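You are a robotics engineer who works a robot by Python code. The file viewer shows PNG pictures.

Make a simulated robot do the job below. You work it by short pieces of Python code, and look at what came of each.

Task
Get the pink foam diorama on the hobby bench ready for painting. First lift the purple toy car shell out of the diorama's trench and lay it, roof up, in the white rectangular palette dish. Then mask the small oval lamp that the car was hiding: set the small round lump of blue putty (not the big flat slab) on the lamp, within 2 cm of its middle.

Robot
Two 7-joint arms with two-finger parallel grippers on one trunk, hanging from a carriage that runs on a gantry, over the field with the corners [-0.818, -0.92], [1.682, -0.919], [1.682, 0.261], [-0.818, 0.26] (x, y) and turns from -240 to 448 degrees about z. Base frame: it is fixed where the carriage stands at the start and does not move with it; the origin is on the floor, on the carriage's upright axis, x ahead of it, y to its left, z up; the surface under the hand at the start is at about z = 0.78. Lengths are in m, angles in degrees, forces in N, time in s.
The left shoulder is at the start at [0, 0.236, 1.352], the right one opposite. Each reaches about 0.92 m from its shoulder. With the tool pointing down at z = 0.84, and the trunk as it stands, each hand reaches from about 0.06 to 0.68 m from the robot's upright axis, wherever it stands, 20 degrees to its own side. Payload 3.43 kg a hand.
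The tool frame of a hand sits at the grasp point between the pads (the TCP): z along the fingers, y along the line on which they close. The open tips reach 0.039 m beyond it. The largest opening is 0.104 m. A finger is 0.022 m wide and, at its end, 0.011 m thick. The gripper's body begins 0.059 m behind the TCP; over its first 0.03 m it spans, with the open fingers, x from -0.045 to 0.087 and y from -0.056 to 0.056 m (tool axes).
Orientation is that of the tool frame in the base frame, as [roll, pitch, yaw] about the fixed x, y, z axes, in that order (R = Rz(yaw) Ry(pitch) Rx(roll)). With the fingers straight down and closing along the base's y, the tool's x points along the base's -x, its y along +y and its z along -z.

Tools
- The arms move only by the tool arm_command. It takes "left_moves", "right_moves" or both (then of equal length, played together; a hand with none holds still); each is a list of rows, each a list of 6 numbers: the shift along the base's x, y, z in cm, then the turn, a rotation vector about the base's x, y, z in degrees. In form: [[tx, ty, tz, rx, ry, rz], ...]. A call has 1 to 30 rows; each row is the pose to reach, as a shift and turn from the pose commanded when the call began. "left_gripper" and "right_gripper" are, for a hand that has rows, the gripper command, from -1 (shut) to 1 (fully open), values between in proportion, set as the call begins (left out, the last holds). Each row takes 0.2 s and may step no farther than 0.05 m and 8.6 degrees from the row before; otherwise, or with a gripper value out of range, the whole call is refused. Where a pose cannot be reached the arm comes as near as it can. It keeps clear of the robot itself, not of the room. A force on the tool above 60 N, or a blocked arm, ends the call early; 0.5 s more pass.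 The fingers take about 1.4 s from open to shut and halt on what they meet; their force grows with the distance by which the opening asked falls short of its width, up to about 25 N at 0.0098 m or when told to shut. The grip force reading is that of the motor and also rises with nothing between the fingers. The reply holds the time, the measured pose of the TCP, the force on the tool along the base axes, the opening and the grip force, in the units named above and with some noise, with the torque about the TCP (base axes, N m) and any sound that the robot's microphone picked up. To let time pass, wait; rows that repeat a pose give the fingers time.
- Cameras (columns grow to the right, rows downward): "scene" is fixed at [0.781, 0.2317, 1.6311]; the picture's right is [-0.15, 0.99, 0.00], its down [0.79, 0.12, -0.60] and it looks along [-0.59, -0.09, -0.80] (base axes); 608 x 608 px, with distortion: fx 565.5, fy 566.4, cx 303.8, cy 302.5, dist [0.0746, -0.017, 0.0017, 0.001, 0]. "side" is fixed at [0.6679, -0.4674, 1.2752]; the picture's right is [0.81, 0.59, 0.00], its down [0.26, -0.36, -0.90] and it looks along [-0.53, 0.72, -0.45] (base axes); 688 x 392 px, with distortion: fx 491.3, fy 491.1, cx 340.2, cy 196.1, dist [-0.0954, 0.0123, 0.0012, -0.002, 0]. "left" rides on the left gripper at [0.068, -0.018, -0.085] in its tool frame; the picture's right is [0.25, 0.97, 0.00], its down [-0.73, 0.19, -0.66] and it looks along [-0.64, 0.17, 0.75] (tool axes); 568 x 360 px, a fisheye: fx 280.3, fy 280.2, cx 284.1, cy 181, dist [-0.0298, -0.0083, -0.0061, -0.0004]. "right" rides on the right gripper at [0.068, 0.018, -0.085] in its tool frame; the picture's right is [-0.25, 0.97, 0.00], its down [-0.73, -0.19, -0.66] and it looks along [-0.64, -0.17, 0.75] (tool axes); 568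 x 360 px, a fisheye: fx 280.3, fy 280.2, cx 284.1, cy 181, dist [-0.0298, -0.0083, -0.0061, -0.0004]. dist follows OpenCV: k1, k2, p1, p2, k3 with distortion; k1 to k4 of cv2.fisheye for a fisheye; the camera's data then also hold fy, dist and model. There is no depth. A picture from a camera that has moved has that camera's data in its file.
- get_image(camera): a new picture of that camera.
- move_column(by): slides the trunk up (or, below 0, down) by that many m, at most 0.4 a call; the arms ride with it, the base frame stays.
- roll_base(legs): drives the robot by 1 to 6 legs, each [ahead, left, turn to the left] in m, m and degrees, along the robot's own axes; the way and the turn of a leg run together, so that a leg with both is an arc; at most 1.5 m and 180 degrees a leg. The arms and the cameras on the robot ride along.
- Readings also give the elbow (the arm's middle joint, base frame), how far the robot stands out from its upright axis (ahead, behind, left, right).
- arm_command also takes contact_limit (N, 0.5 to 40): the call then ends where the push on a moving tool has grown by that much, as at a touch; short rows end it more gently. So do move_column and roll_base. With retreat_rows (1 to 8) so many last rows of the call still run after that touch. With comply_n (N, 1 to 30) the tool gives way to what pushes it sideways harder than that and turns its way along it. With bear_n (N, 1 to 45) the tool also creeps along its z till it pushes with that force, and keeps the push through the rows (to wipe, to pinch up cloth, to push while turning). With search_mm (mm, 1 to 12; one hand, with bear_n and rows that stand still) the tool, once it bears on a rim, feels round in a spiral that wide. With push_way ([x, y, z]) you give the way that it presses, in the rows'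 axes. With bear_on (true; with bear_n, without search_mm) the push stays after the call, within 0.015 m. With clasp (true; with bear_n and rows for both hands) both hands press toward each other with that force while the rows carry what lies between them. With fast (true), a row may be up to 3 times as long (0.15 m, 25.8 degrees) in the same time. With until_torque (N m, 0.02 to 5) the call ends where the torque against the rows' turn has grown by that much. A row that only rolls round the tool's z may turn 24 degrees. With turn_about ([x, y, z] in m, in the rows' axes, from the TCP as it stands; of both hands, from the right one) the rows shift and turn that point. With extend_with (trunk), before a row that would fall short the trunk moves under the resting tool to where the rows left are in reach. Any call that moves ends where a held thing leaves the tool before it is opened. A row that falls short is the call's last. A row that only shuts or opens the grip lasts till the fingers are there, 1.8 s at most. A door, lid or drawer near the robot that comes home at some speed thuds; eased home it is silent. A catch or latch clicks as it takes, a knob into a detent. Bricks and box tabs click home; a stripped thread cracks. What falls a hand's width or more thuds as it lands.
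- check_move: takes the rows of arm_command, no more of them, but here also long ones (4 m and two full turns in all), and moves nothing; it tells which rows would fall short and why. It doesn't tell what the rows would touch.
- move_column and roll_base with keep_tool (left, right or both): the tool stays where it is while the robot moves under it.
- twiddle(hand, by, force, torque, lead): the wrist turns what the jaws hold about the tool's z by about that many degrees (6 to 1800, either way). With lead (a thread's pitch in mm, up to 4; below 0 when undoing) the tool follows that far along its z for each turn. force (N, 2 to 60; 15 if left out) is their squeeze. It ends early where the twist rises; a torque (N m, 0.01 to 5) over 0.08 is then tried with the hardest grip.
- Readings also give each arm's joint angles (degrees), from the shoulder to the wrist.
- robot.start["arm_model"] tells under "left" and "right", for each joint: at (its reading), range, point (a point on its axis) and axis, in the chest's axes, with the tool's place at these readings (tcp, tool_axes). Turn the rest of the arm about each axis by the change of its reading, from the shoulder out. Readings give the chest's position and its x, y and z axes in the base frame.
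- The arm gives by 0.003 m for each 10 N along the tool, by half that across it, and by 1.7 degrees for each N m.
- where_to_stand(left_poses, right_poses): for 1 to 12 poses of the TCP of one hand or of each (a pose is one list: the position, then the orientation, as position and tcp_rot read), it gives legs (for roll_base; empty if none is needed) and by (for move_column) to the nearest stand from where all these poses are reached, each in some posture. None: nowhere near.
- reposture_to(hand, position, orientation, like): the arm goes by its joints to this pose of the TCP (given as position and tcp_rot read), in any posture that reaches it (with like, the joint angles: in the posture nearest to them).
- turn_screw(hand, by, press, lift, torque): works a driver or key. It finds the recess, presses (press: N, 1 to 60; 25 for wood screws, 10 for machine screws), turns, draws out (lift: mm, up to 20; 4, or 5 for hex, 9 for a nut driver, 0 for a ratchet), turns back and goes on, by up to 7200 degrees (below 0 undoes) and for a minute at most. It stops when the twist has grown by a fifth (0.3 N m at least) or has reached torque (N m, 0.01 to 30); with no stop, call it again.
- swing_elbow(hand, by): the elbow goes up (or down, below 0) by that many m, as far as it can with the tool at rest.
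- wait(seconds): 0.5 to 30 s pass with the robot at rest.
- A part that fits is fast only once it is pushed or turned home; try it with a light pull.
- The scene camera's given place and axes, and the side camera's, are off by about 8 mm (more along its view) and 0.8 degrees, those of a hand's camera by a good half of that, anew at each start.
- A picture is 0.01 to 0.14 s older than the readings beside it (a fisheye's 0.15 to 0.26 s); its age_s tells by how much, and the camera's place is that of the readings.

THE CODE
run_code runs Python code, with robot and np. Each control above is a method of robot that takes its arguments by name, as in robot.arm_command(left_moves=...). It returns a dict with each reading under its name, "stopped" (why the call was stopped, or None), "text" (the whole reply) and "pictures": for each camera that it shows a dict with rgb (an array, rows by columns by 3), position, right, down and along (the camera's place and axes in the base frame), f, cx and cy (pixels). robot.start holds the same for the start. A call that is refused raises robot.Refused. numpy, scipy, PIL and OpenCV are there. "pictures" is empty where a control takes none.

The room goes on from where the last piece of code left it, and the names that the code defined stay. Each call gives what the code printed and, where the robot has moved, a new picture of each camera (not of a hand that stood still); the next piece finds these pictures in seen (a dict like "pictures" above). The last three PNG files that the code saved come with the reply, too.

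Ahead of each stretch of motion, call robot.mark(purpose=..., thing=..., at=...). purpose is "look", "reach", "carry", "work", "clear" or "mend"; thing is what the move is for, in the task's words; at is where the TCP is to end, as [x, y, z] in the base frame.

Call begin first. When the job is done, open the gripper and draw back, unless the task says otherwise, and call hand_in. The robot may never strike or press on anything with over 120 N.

Request:
begin()

```text
The code runs in /workdir/runs/start0.
t: 0.0
left_position: [0.2755, 0.3891, 1.0722]
left_tcp_rot: [180.0, 0.0, -180.0]
left_force: [0.5, 0.7, 0.2]
left_moment: [0.01, 0.03, 0.02]
left_finger_gap: 0.1042
left_finger_force: 0.0
left_joint angles: [29.0, -60.0, 86.2, 91.9, 105.8, 163.9, 76.8]
left_elbow: [-0.0305, 0.2165, 1.142]
right_position: [0.5274, 0.0207, 1.1562]
right_tcp_rot: [-179.9, 0.0, -180.0]
right_force: [0.0, -0.2, 0.0]
right_moment: [0.0, -0.01, -0.02]
right_finger_gap: 0.104
right_finger_force: 0.0
right_joint angles: [-26.0, 26.4, 57.4, 34.3, 105.8, 163.9, 131.8]
right_elbow: [0.2113, -0.1292, 1.2268]
trunk travel left (down, up): [-0.525, 0.115]
robot x, y, heading: [-0.0018, 0.0004, 0.2]
stands out: [0.591, 0.21, 0.455, 0.331]
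chest position: [-0.0003, -0.0011, 1.352]
chest axes: [[1.0, 0.0, 0.0], [0.0, 1.0, 0.0], [0.0, 0.0, 1.0]]
at 0 s; pictures: scene, right, left, side
```

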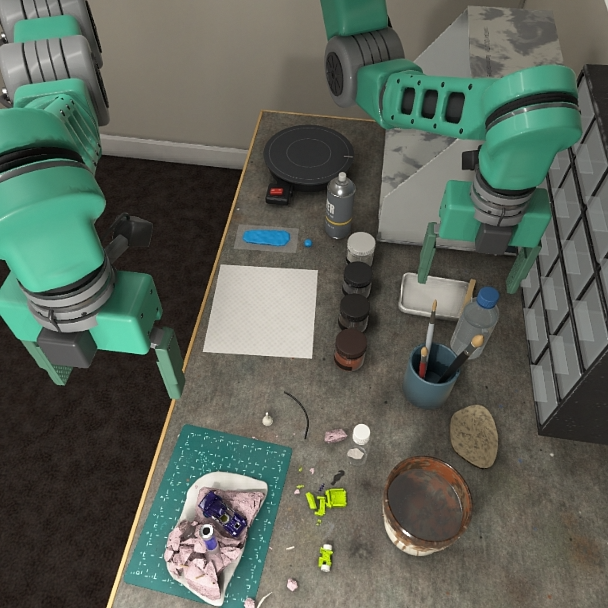

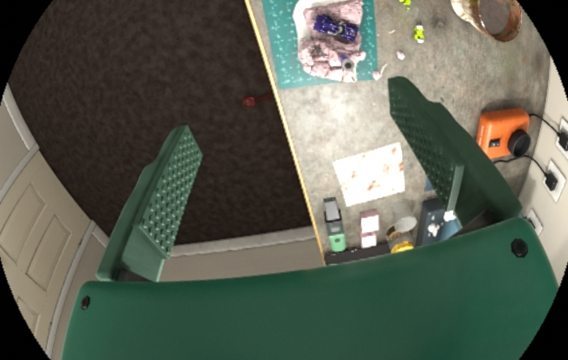

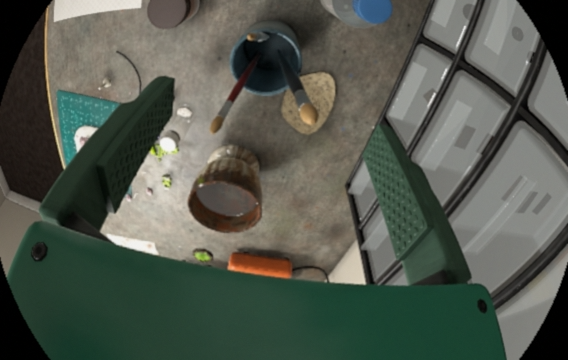

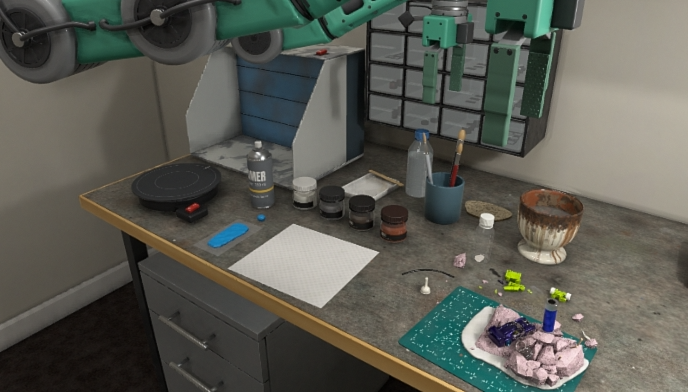

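```python
import cv2, numpy as np
from PIL import Image
print(robot.start.keys())
P=robot.start['pictures']
for k,v in P.items():
    print(k,{a:(b if a!='rgb' else b.shape) for a,b in v.items()})
def crop(p,box,s,name):
    im=Image.fromarray(p['rgb']).crop(box); im=im.resize((im.width*s,im.height*s),Image.LANCZOS); im.save(name)
crop(P['scene'],(140,450,300,608),6,'a.png')
crop(P['side'],(450,280,610,392),6,'b.png')
crop(P['right'],(270,0,400,100),8,'c.png')
print(robot.start['arm_model'])
```

```text
dict_keys(['stopped', 'text', 't', 'left_position', 'left_tcp_rot', 'left_force', 'left_moment', 'left_finger_gap', 'left_finger_force', 'left_joint angles', 'left_elbow', 'right_position', 'right_tcp_rot', 'right_force', 'right_moment', 'right_finger_gap', 'right_finger_force', 'right_joint angles', 'right_elbow', 'trunk travel left (down, up)', 'robot x, y, heading', 'stands out', 'chest position', 'chest axes', 'pictures', 'arm_model'])
scene {'position': array([0.781 , 0.2317, 1.6311]), 'right': array([-0.1454,  0.9894,  0.    ]), 'down': array([ 0.7905,  0.1162, -0.6014]), 'along': array([-0.595 , -0.0874, -0.799 ]), 'f': 565.5, 'cx': 303.8, 'cy': 302.5, 'fy': 566.4, 'dist': array([ 0.0746, -0.017 ,  0.0017,  0.001 ,  0.    ]), 'model': 'radial', 'age_s': 0.031, 'rgb': (608, 608, 3)}
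right {'position': array([0.4603, 0.0375, 1.2423]), 'right': array([ 2.534e-01,  9.674e-01, -2.000e-04]), 'down': array([ 0.7297, -0.191 ,  0.6566]), 'along': array([ 0.6351, -0.1666, -0.7542]), 'f': 280.3, 'cx': 284.1, 'cy': 181.0, 'fy': 280.2, 'dist': array([-0.0298, -0.0083, -0.0061, -0.0004]), 'model': 'fisheye', 'age_s': 0.24, 'rgb': (360, 568, 3)}
left {'position': array([0.2075, 0.37  , 1.1576]), 'right': array([-2.520e-01,  9.677e-01,  3.000e-04]), 'down': array([0.7289, 0.1896, 0.6578]), 'along': array([ 0.6365,  0.166 , -0.7532]), 'f': 280.3, 'cx': 284.1, 'cy': 181.0, 'fy': 280.2, 'dist': array([-0.0298, -0.0083, -0.0061, -0.0004]), 'model': 'fisheye', 'age_s': 0.201, 'rgb': (360, 568, 3)}
side {'position': array([ 0.6679, -0.4674,  1.2752]), 'right': array([0.807 , 0.5905, 0.    ]), 'down': array([ 0.2628, -0.3592, -0.8955]), 'along': array([-0.5288,  0.7227, -0.4451]), 'f': 491.3, 'cx': 340.2, 'cy': 196.1, 'fy': 491.1, 'dist': array([-0.0954,  0.0123,  0.0012, -0.002 ,  0.    ]), 'model': 'radial', 'age_s': 0.038, 'rgb': (392, 688, 3)}
{'left': {'at': [28.98, -59.99, 86.17, 91.87, 105.82, 163.86, 76.84], 'range': [[-107.0, 107.0], [-66.0, 124.0], [-26.0, 95.0], [2.0, 147.0], [-164.0, 164.0], [-164.0, 164.0], [-172.0, 172.0]], 'point': [[0.0, 0.2359, 0.1028], [0.0, 0.2359, 0.0], [-0.1225, 0.1681, -0.0808], [-0.0306, 0.2189, -0.2094], [0.0778, 0.279, -0.1859], [0.2756, 0.3885, -0.0655], [0.2756, 0.3885, -0.1355]], 'axis': [[0.0, 0.0, 1.0], [0.4845, -0.8748, 0.0], [0.4845, -0.8748, 0.0], [0.4845, -0.8748, 0.0], [-0.7721, -0.4276, -0.4702], [-0.8432, -0.1971, 0.5001], [0.0, 0.0, 1.0]], 'slides': [False, False, False, False, False, False, False], 'tcp': [0.2756, 0.3885, -0.28], 'tool_axes': [[-1.0, 0.0, 0.0], [0.0001, 1.0, 0.0], [0.0, 0.0, -1.0]]}, 'right': {'at':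 [-25.98, 26.43, 57.36, 34.25, 105.82, 163.87, 131.81], 'range': [[-107.0, 107.0], [-66.0, 124.0], [-26.0, 95.0], [2.0, 147.0], [-164.0, 164.0], [-164.0, 164.0], [-172.0, 172.0]], 'point': [[0.0, -0.2359, 0.1028], [0.0, -0.2359, 0.0], [0.0647, -0.2044, -0.1448], [0.2129, -0.1322, -0.1249], [0.3243, -0.0779, -0.1014], [0.5275, 0.0212, 0.019], [0.5275, 0.0212, -0.051]], 'axis': [[0.0, 0.0, -1.0], [0.4381, -0.8989, 0.0], [0.4381, -0.8989, 0.0], [0.4381, -0.8989, 0.0], [0.7933, 0.3866, 0.4702], [0.6455, 0.5773, -0.5001], [0.0001, 0.0001, -1.0]], 'slides': [False, False, False, False, False, False, False], 'tcp': [0.5275, 0.0212, -0.1955], 'tool_axes': [[-1.0, 0.0, -0.0001], [0.0, 1.0, 0.0001], [0.0001, 0.0001, -1.0]]}}
at 0 s; pictures: a.png, b.png, c.png
```

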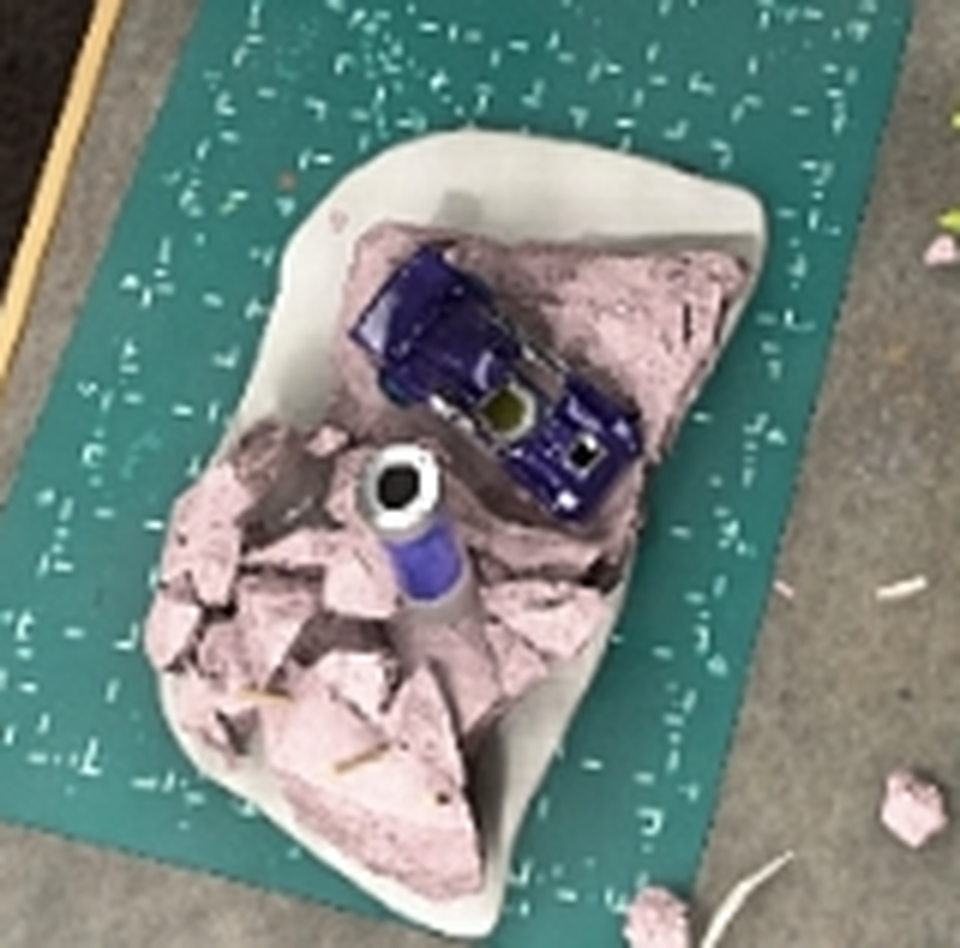

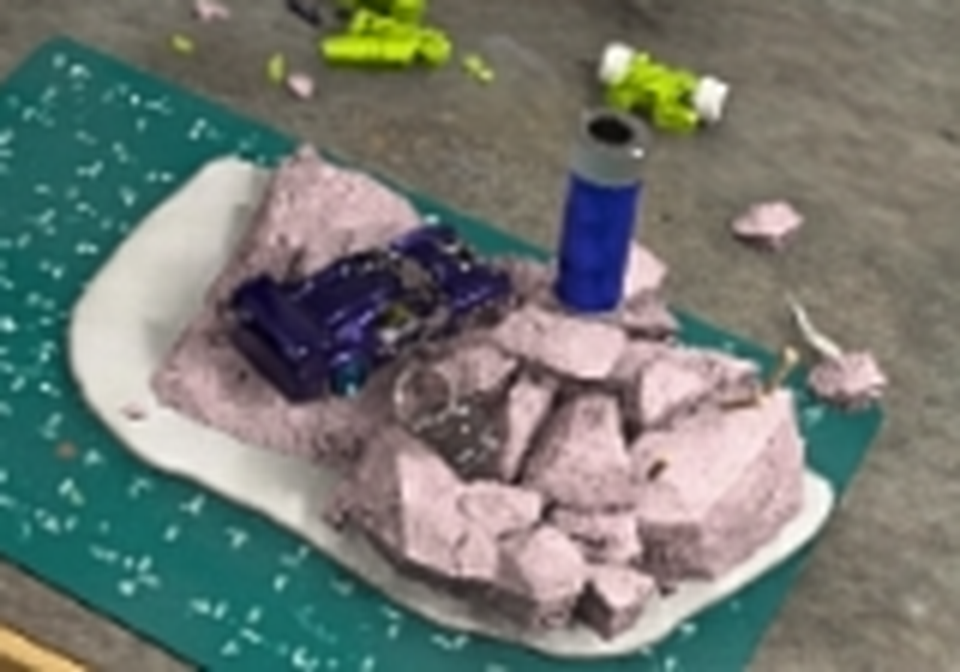

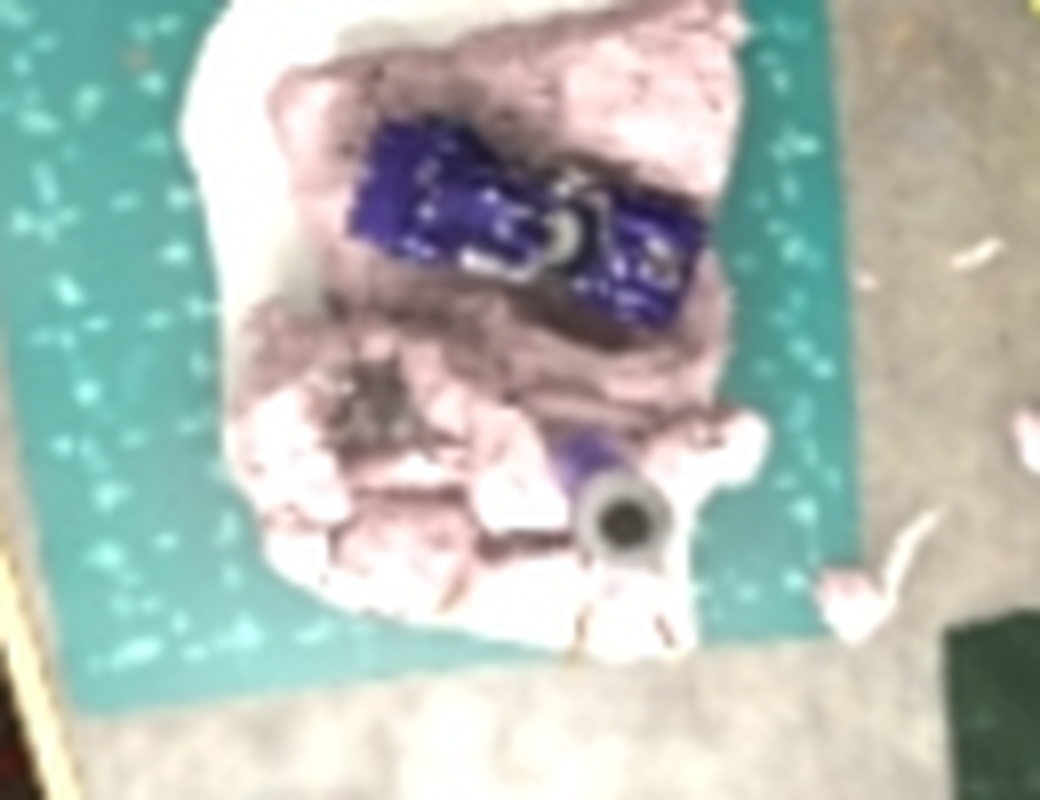

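```python
from scipy.spatial.transform import Rotation as Rot
from scipy.optimize import least_squares
def K(p): return np.array([[p['f'],0,p['cx']],[0,p['fy'],p['cy']],[0,0,1.]])
def Rm(p):
    R=np.array([p['right'],p['down'],p['along']],float)
    u,s,vt=np.linalg.svd(R); return u@vt
def ray(p,uv):
    a=np.array([[uv]],float)
    if p['model']=='fisheye': n=cv2.fisheye.undistortPoints(a,K(p),np.array(p['dist'],float))[0,0]
    else: n=cv2.undistortPoints(a,K(p),np.array(p['dist'],float))[0,0]
    d=Rm(p).T@np.array([n[0],n[1],1]); return np.array(p['position'],float),d/np.linalg.norm(d)
def proj(p,X):
    X=np.atleast_2d(np.array(X,float)); c=(X-p['position'])@Rm(p).T
    if p['model']=='fisheye': return cv2.fisheye.projectPoints(c[None],np.zeros(3),np.zeros(3),K(p),np.array(p['dist'],float))[0][0]
    return cv2.projectPoints(c,np.zeros(3),np.zeros(3),K(p),np.array(p['dist'],float))[0][:,0]
def onz(p,uv,z):
    o,d=ray(p,uv); return o+d*(z-o[2])/d[2]
def tri(obs):
    A=np.zeros((3,3));b=np.zeros(3)
    for p,uv in obs:
        o,d=ray(p,uv);M=np.eye(3)-np.outer(d,d);A+=M;b+=M@o
    X=np.linalg.solve(A,b)
    return X,[np.round(proj(p,X)[0]-uv,1) for p,uv in obs]
np.set_printoptions(precision=4,suppress=True)
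def c2(box,s,u,v): return ((u+.5)/s+box[0]-.5,(v+.5)/s+box[1]-.5)
A=lambda u,v:(P['scene'],c2((140,450),6,u,v))
B=lambda u,v:(P['side'],c2((450,280),6,u,v))
C=lambda u,v:(P['right'],c2((270,0),8,u,v))
print('tube top',tri([A(398,487),B(611,130),C(626,522)]))
print('tube top',tri([A(398,487),B(611,130)]))
print('chunk',tri([A(912,805),B(768,222)]))
print('chunk2',tri([A(655,925),B(848,378),C(848,603)]))
print('spot',tri([A(288,181),B(66,449),C(135,60)]))
print('spoiler L',tri([A(350,335),B(290,385),C(350,228)]))
print('spoiler R',tri([A(425,248),B(232,300),C(385,125)]))
crop(P['scene'],(380,250,520,400),6,'a.png')
crop(P['side'],(310,120,480,240),6,'b.png')
crop(P['scene'],(220,170,400,300),6,'c.png')
```

```text
tube top (array([0.5934, 0.0866, 0.8812]), [array([ 5.9, -1.2]), array([-3.1, -0.3]), array([-3.3,  5.2])])
tube top (array([0.5975, 0.0808, 0.8866]), [array([-0.1,  0.4]), array([-0.3, -0.2])])
chunk (array([0.6243, 0.1919, 0.7978]), [array([-0.2,  0.9]), array([-0.6, -0.4])])
chunk2 (array([0.6508, 0.1464, 0.7945]), [array([ 5. , -1.4]), array([-3.1, -0.2]), array([-2.2,  4. ])])
spot (array([0.5057, 0.0242, 0.7924]), [array([ 5.5, -0.7]), array([-3. , -1.1]), array([-3.1,  4.8])])
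spoiler L (array([0.5455, 0.054 , 0.8106]), [array([ 6.1, -0.2]), array([-2.4, -1.4]), array([-4.3,  4.3])])
spoiler R (array([0.5255, 0.0662, 0.8164]), [array([ 5. , -0.2]), array([-2.7, -1.4]), array([-3.4,  4.1])])
at 0 s; pictures: a.png, b.png, c.png
```

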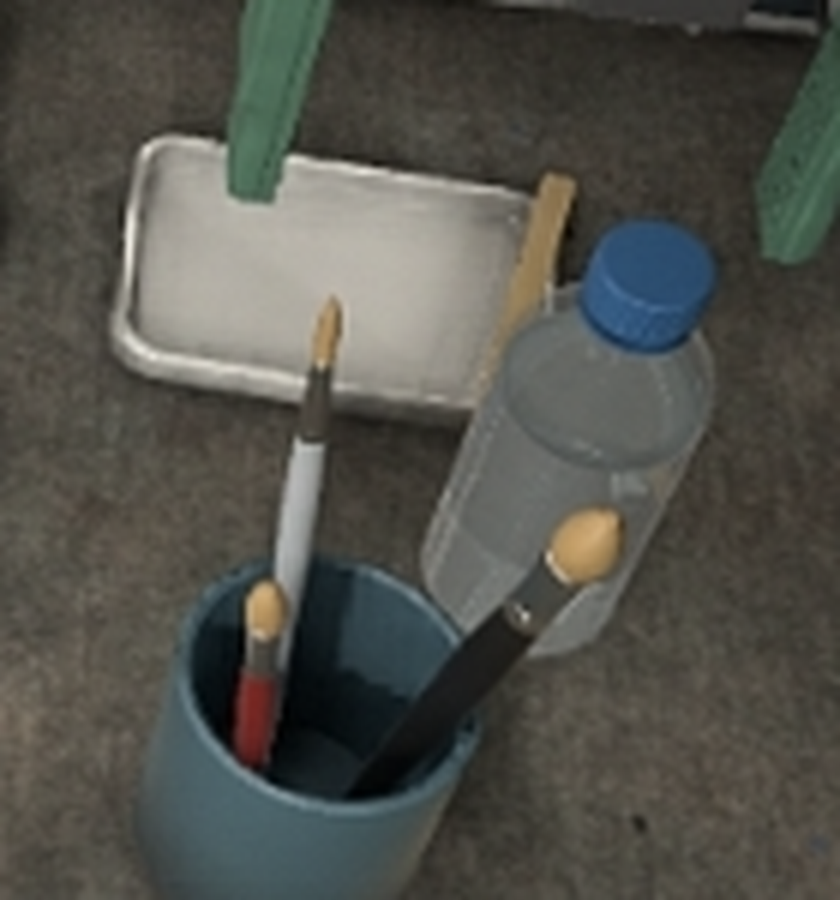

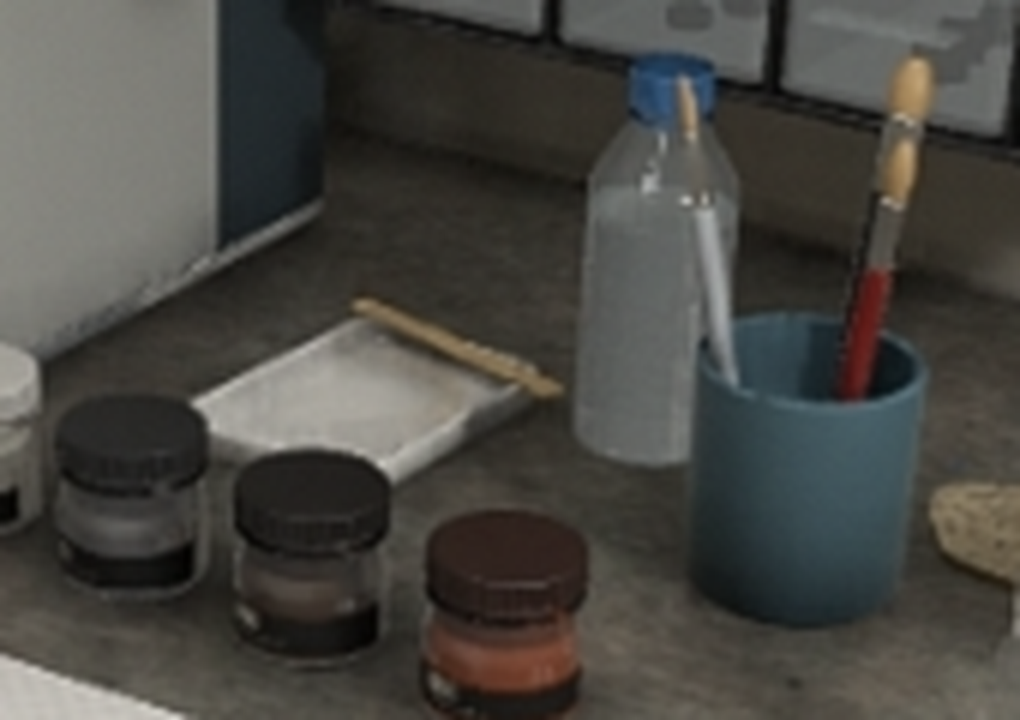

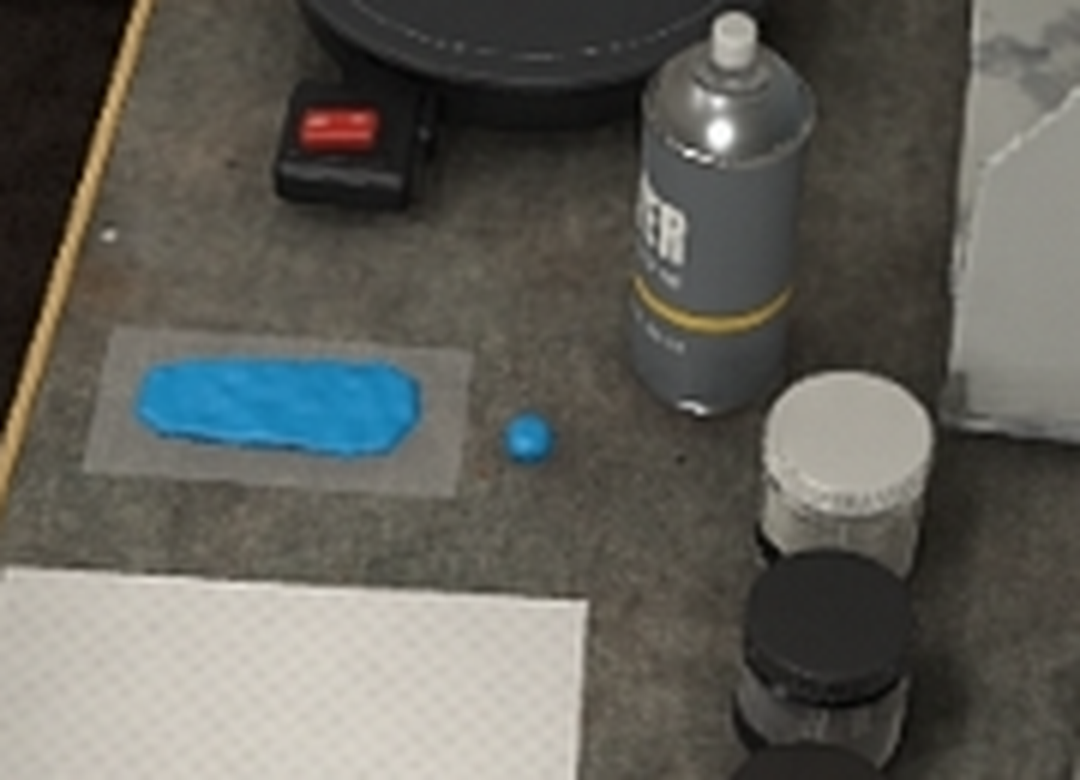

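```python
def grab(cam,n=6):
    ps=[robot.get_image(camera=cam)['pictures'][cam] for _ in range(n)]
    p=dict(ps[-1]); p['rgb']=np.mean([q['rgb'] for q in ps],0).round().astype(np.uint8)
    for k in ('position','right','down','along'): p[k]=np.mean([q[k] for q in ps],0)
    return p
P0={c:grab(c) for c in ['scene','side','left','right']}
for c in P0: print(c,P0[c]['position'],P0[c]['along'])
crop(P0['scene'],(0,150,608,608),3,'a.png')
crop(P0['side'],(60,0,688,392),3,'b.png')
crop(P0['left'],(0,0,440,290),4,'c.png')
```

```text
scene [0.781  0.2317 1.6311] [-0.595  -0.0874 -0.799 ]
side [ 0.6679 -0.4674  1.2752] [-0.5288  0.7227 -0.4451]
left [0.2075 0.37   1.1576] [ 0.6365  0.166  -0.7532]
right [0.4603 0.0375 1.2423] [ 0.6351 -0.1666 -0.7542]
at 0 s; pictures: a.png, b.png, c.png
```

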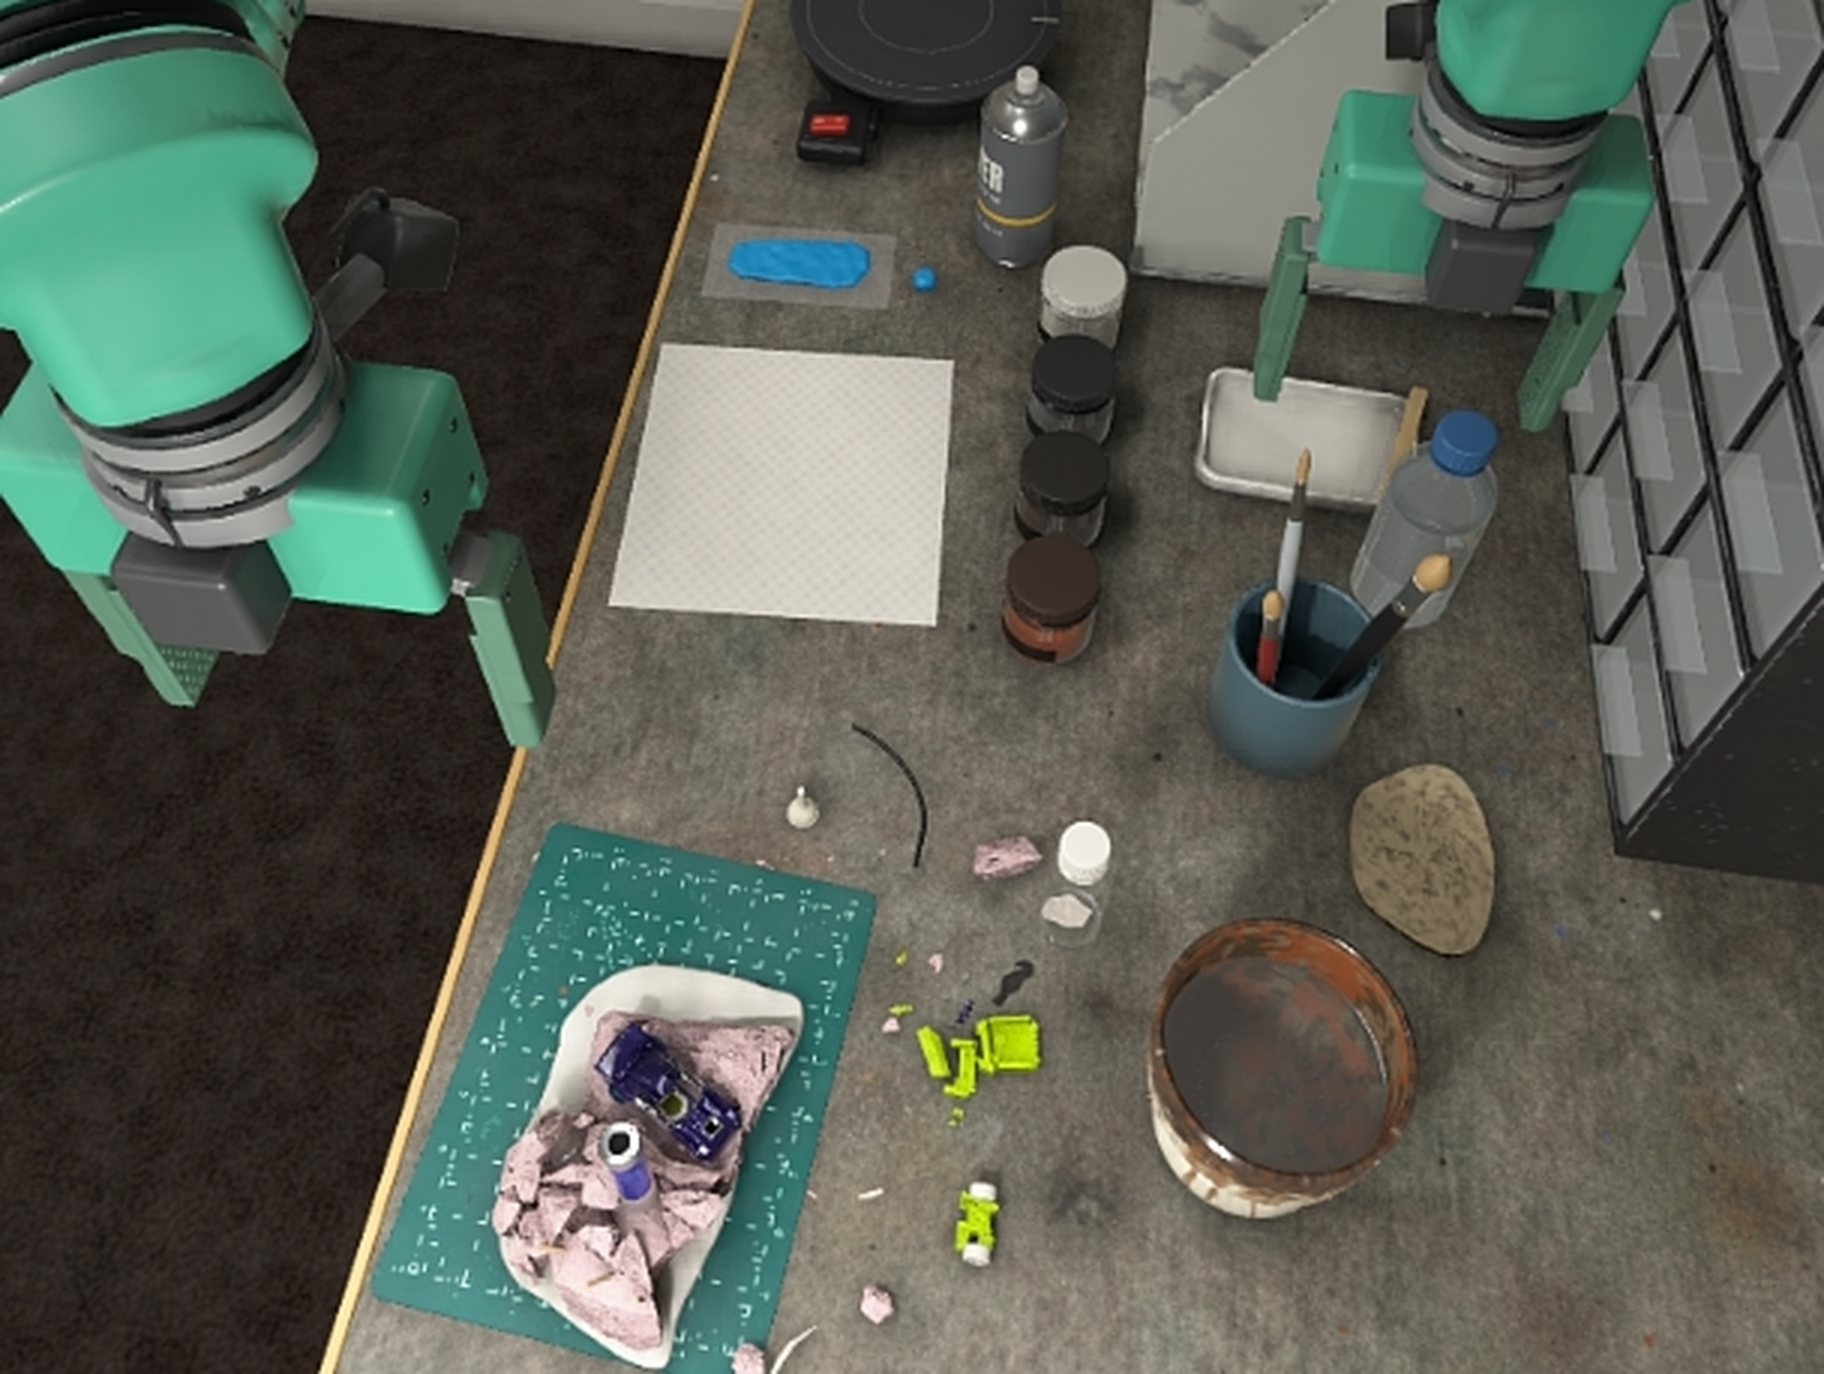

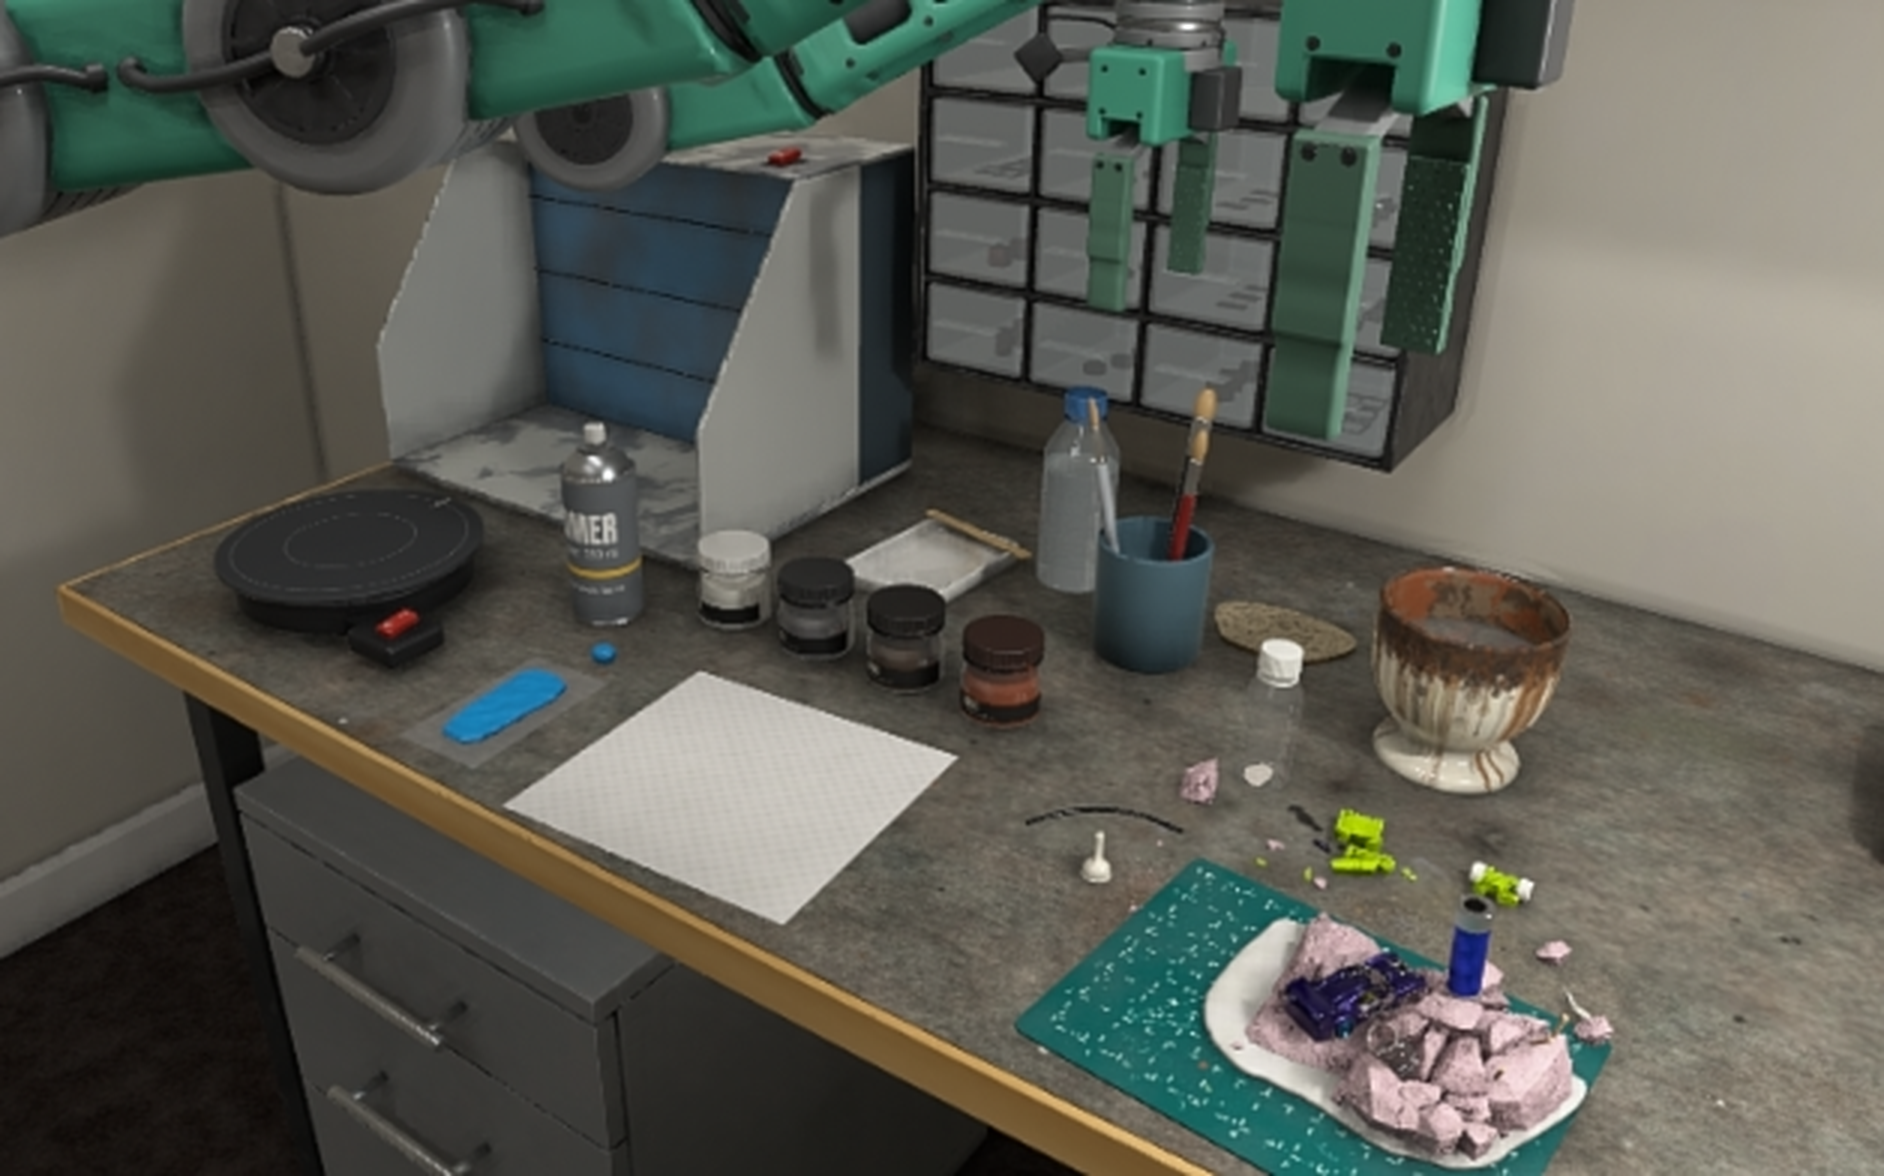

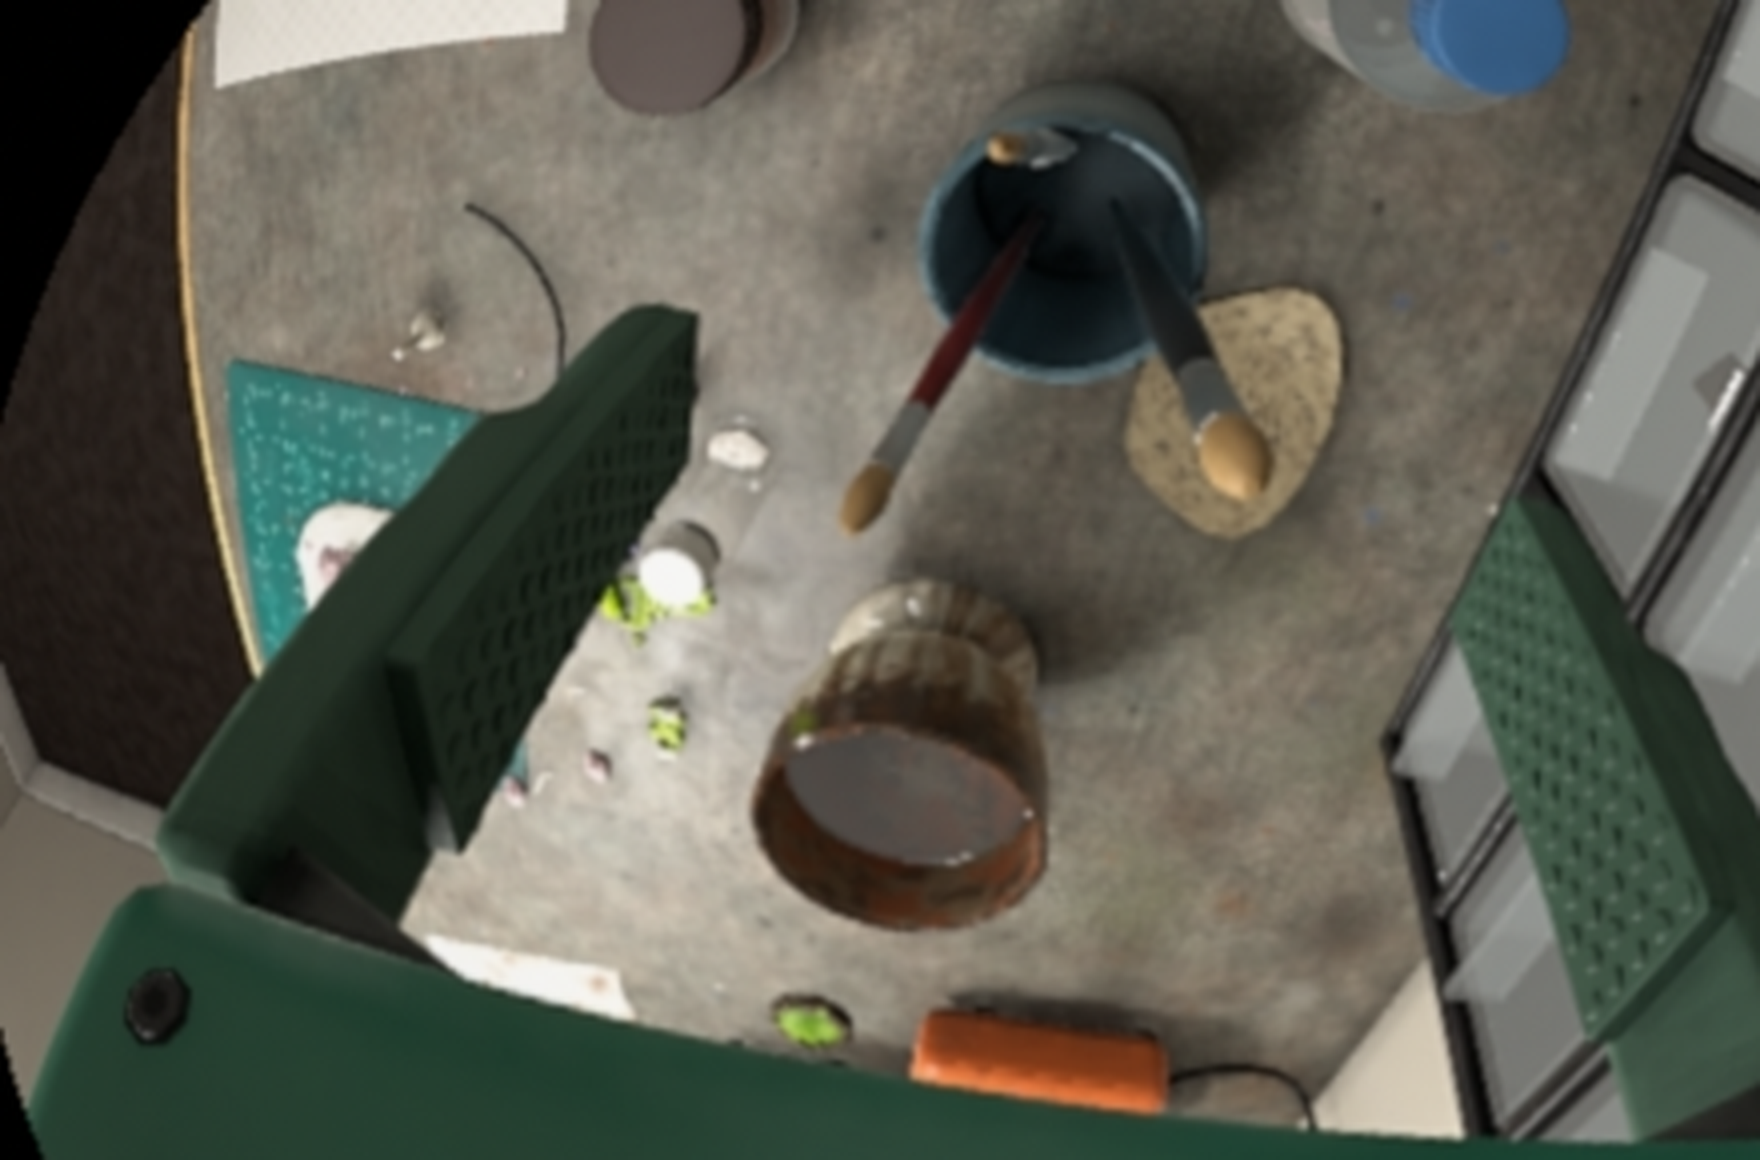

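```python
crop(P0['right'],(230,0,540,240),5,'a.png')
crop(P0['side'],(400,0,600,160),8,'b.png')
W=Image.new('RGB',(1600,1200))
for i,box in enumerate([(30,345,90,405),(145,355,205,415),(400,245,460,305),(490,250,550,310)]):
    W.paste(Image.fromarray(P0['scene']['rgb']).crop(box).resize((600,600),Image.LANCZOS),((i%2)*600,(i//2)*600))
W.crop((0,0,1200,1200)).save('c.png')
```

```text
at 0 s; pictures: a.png, b.png, c.png
```

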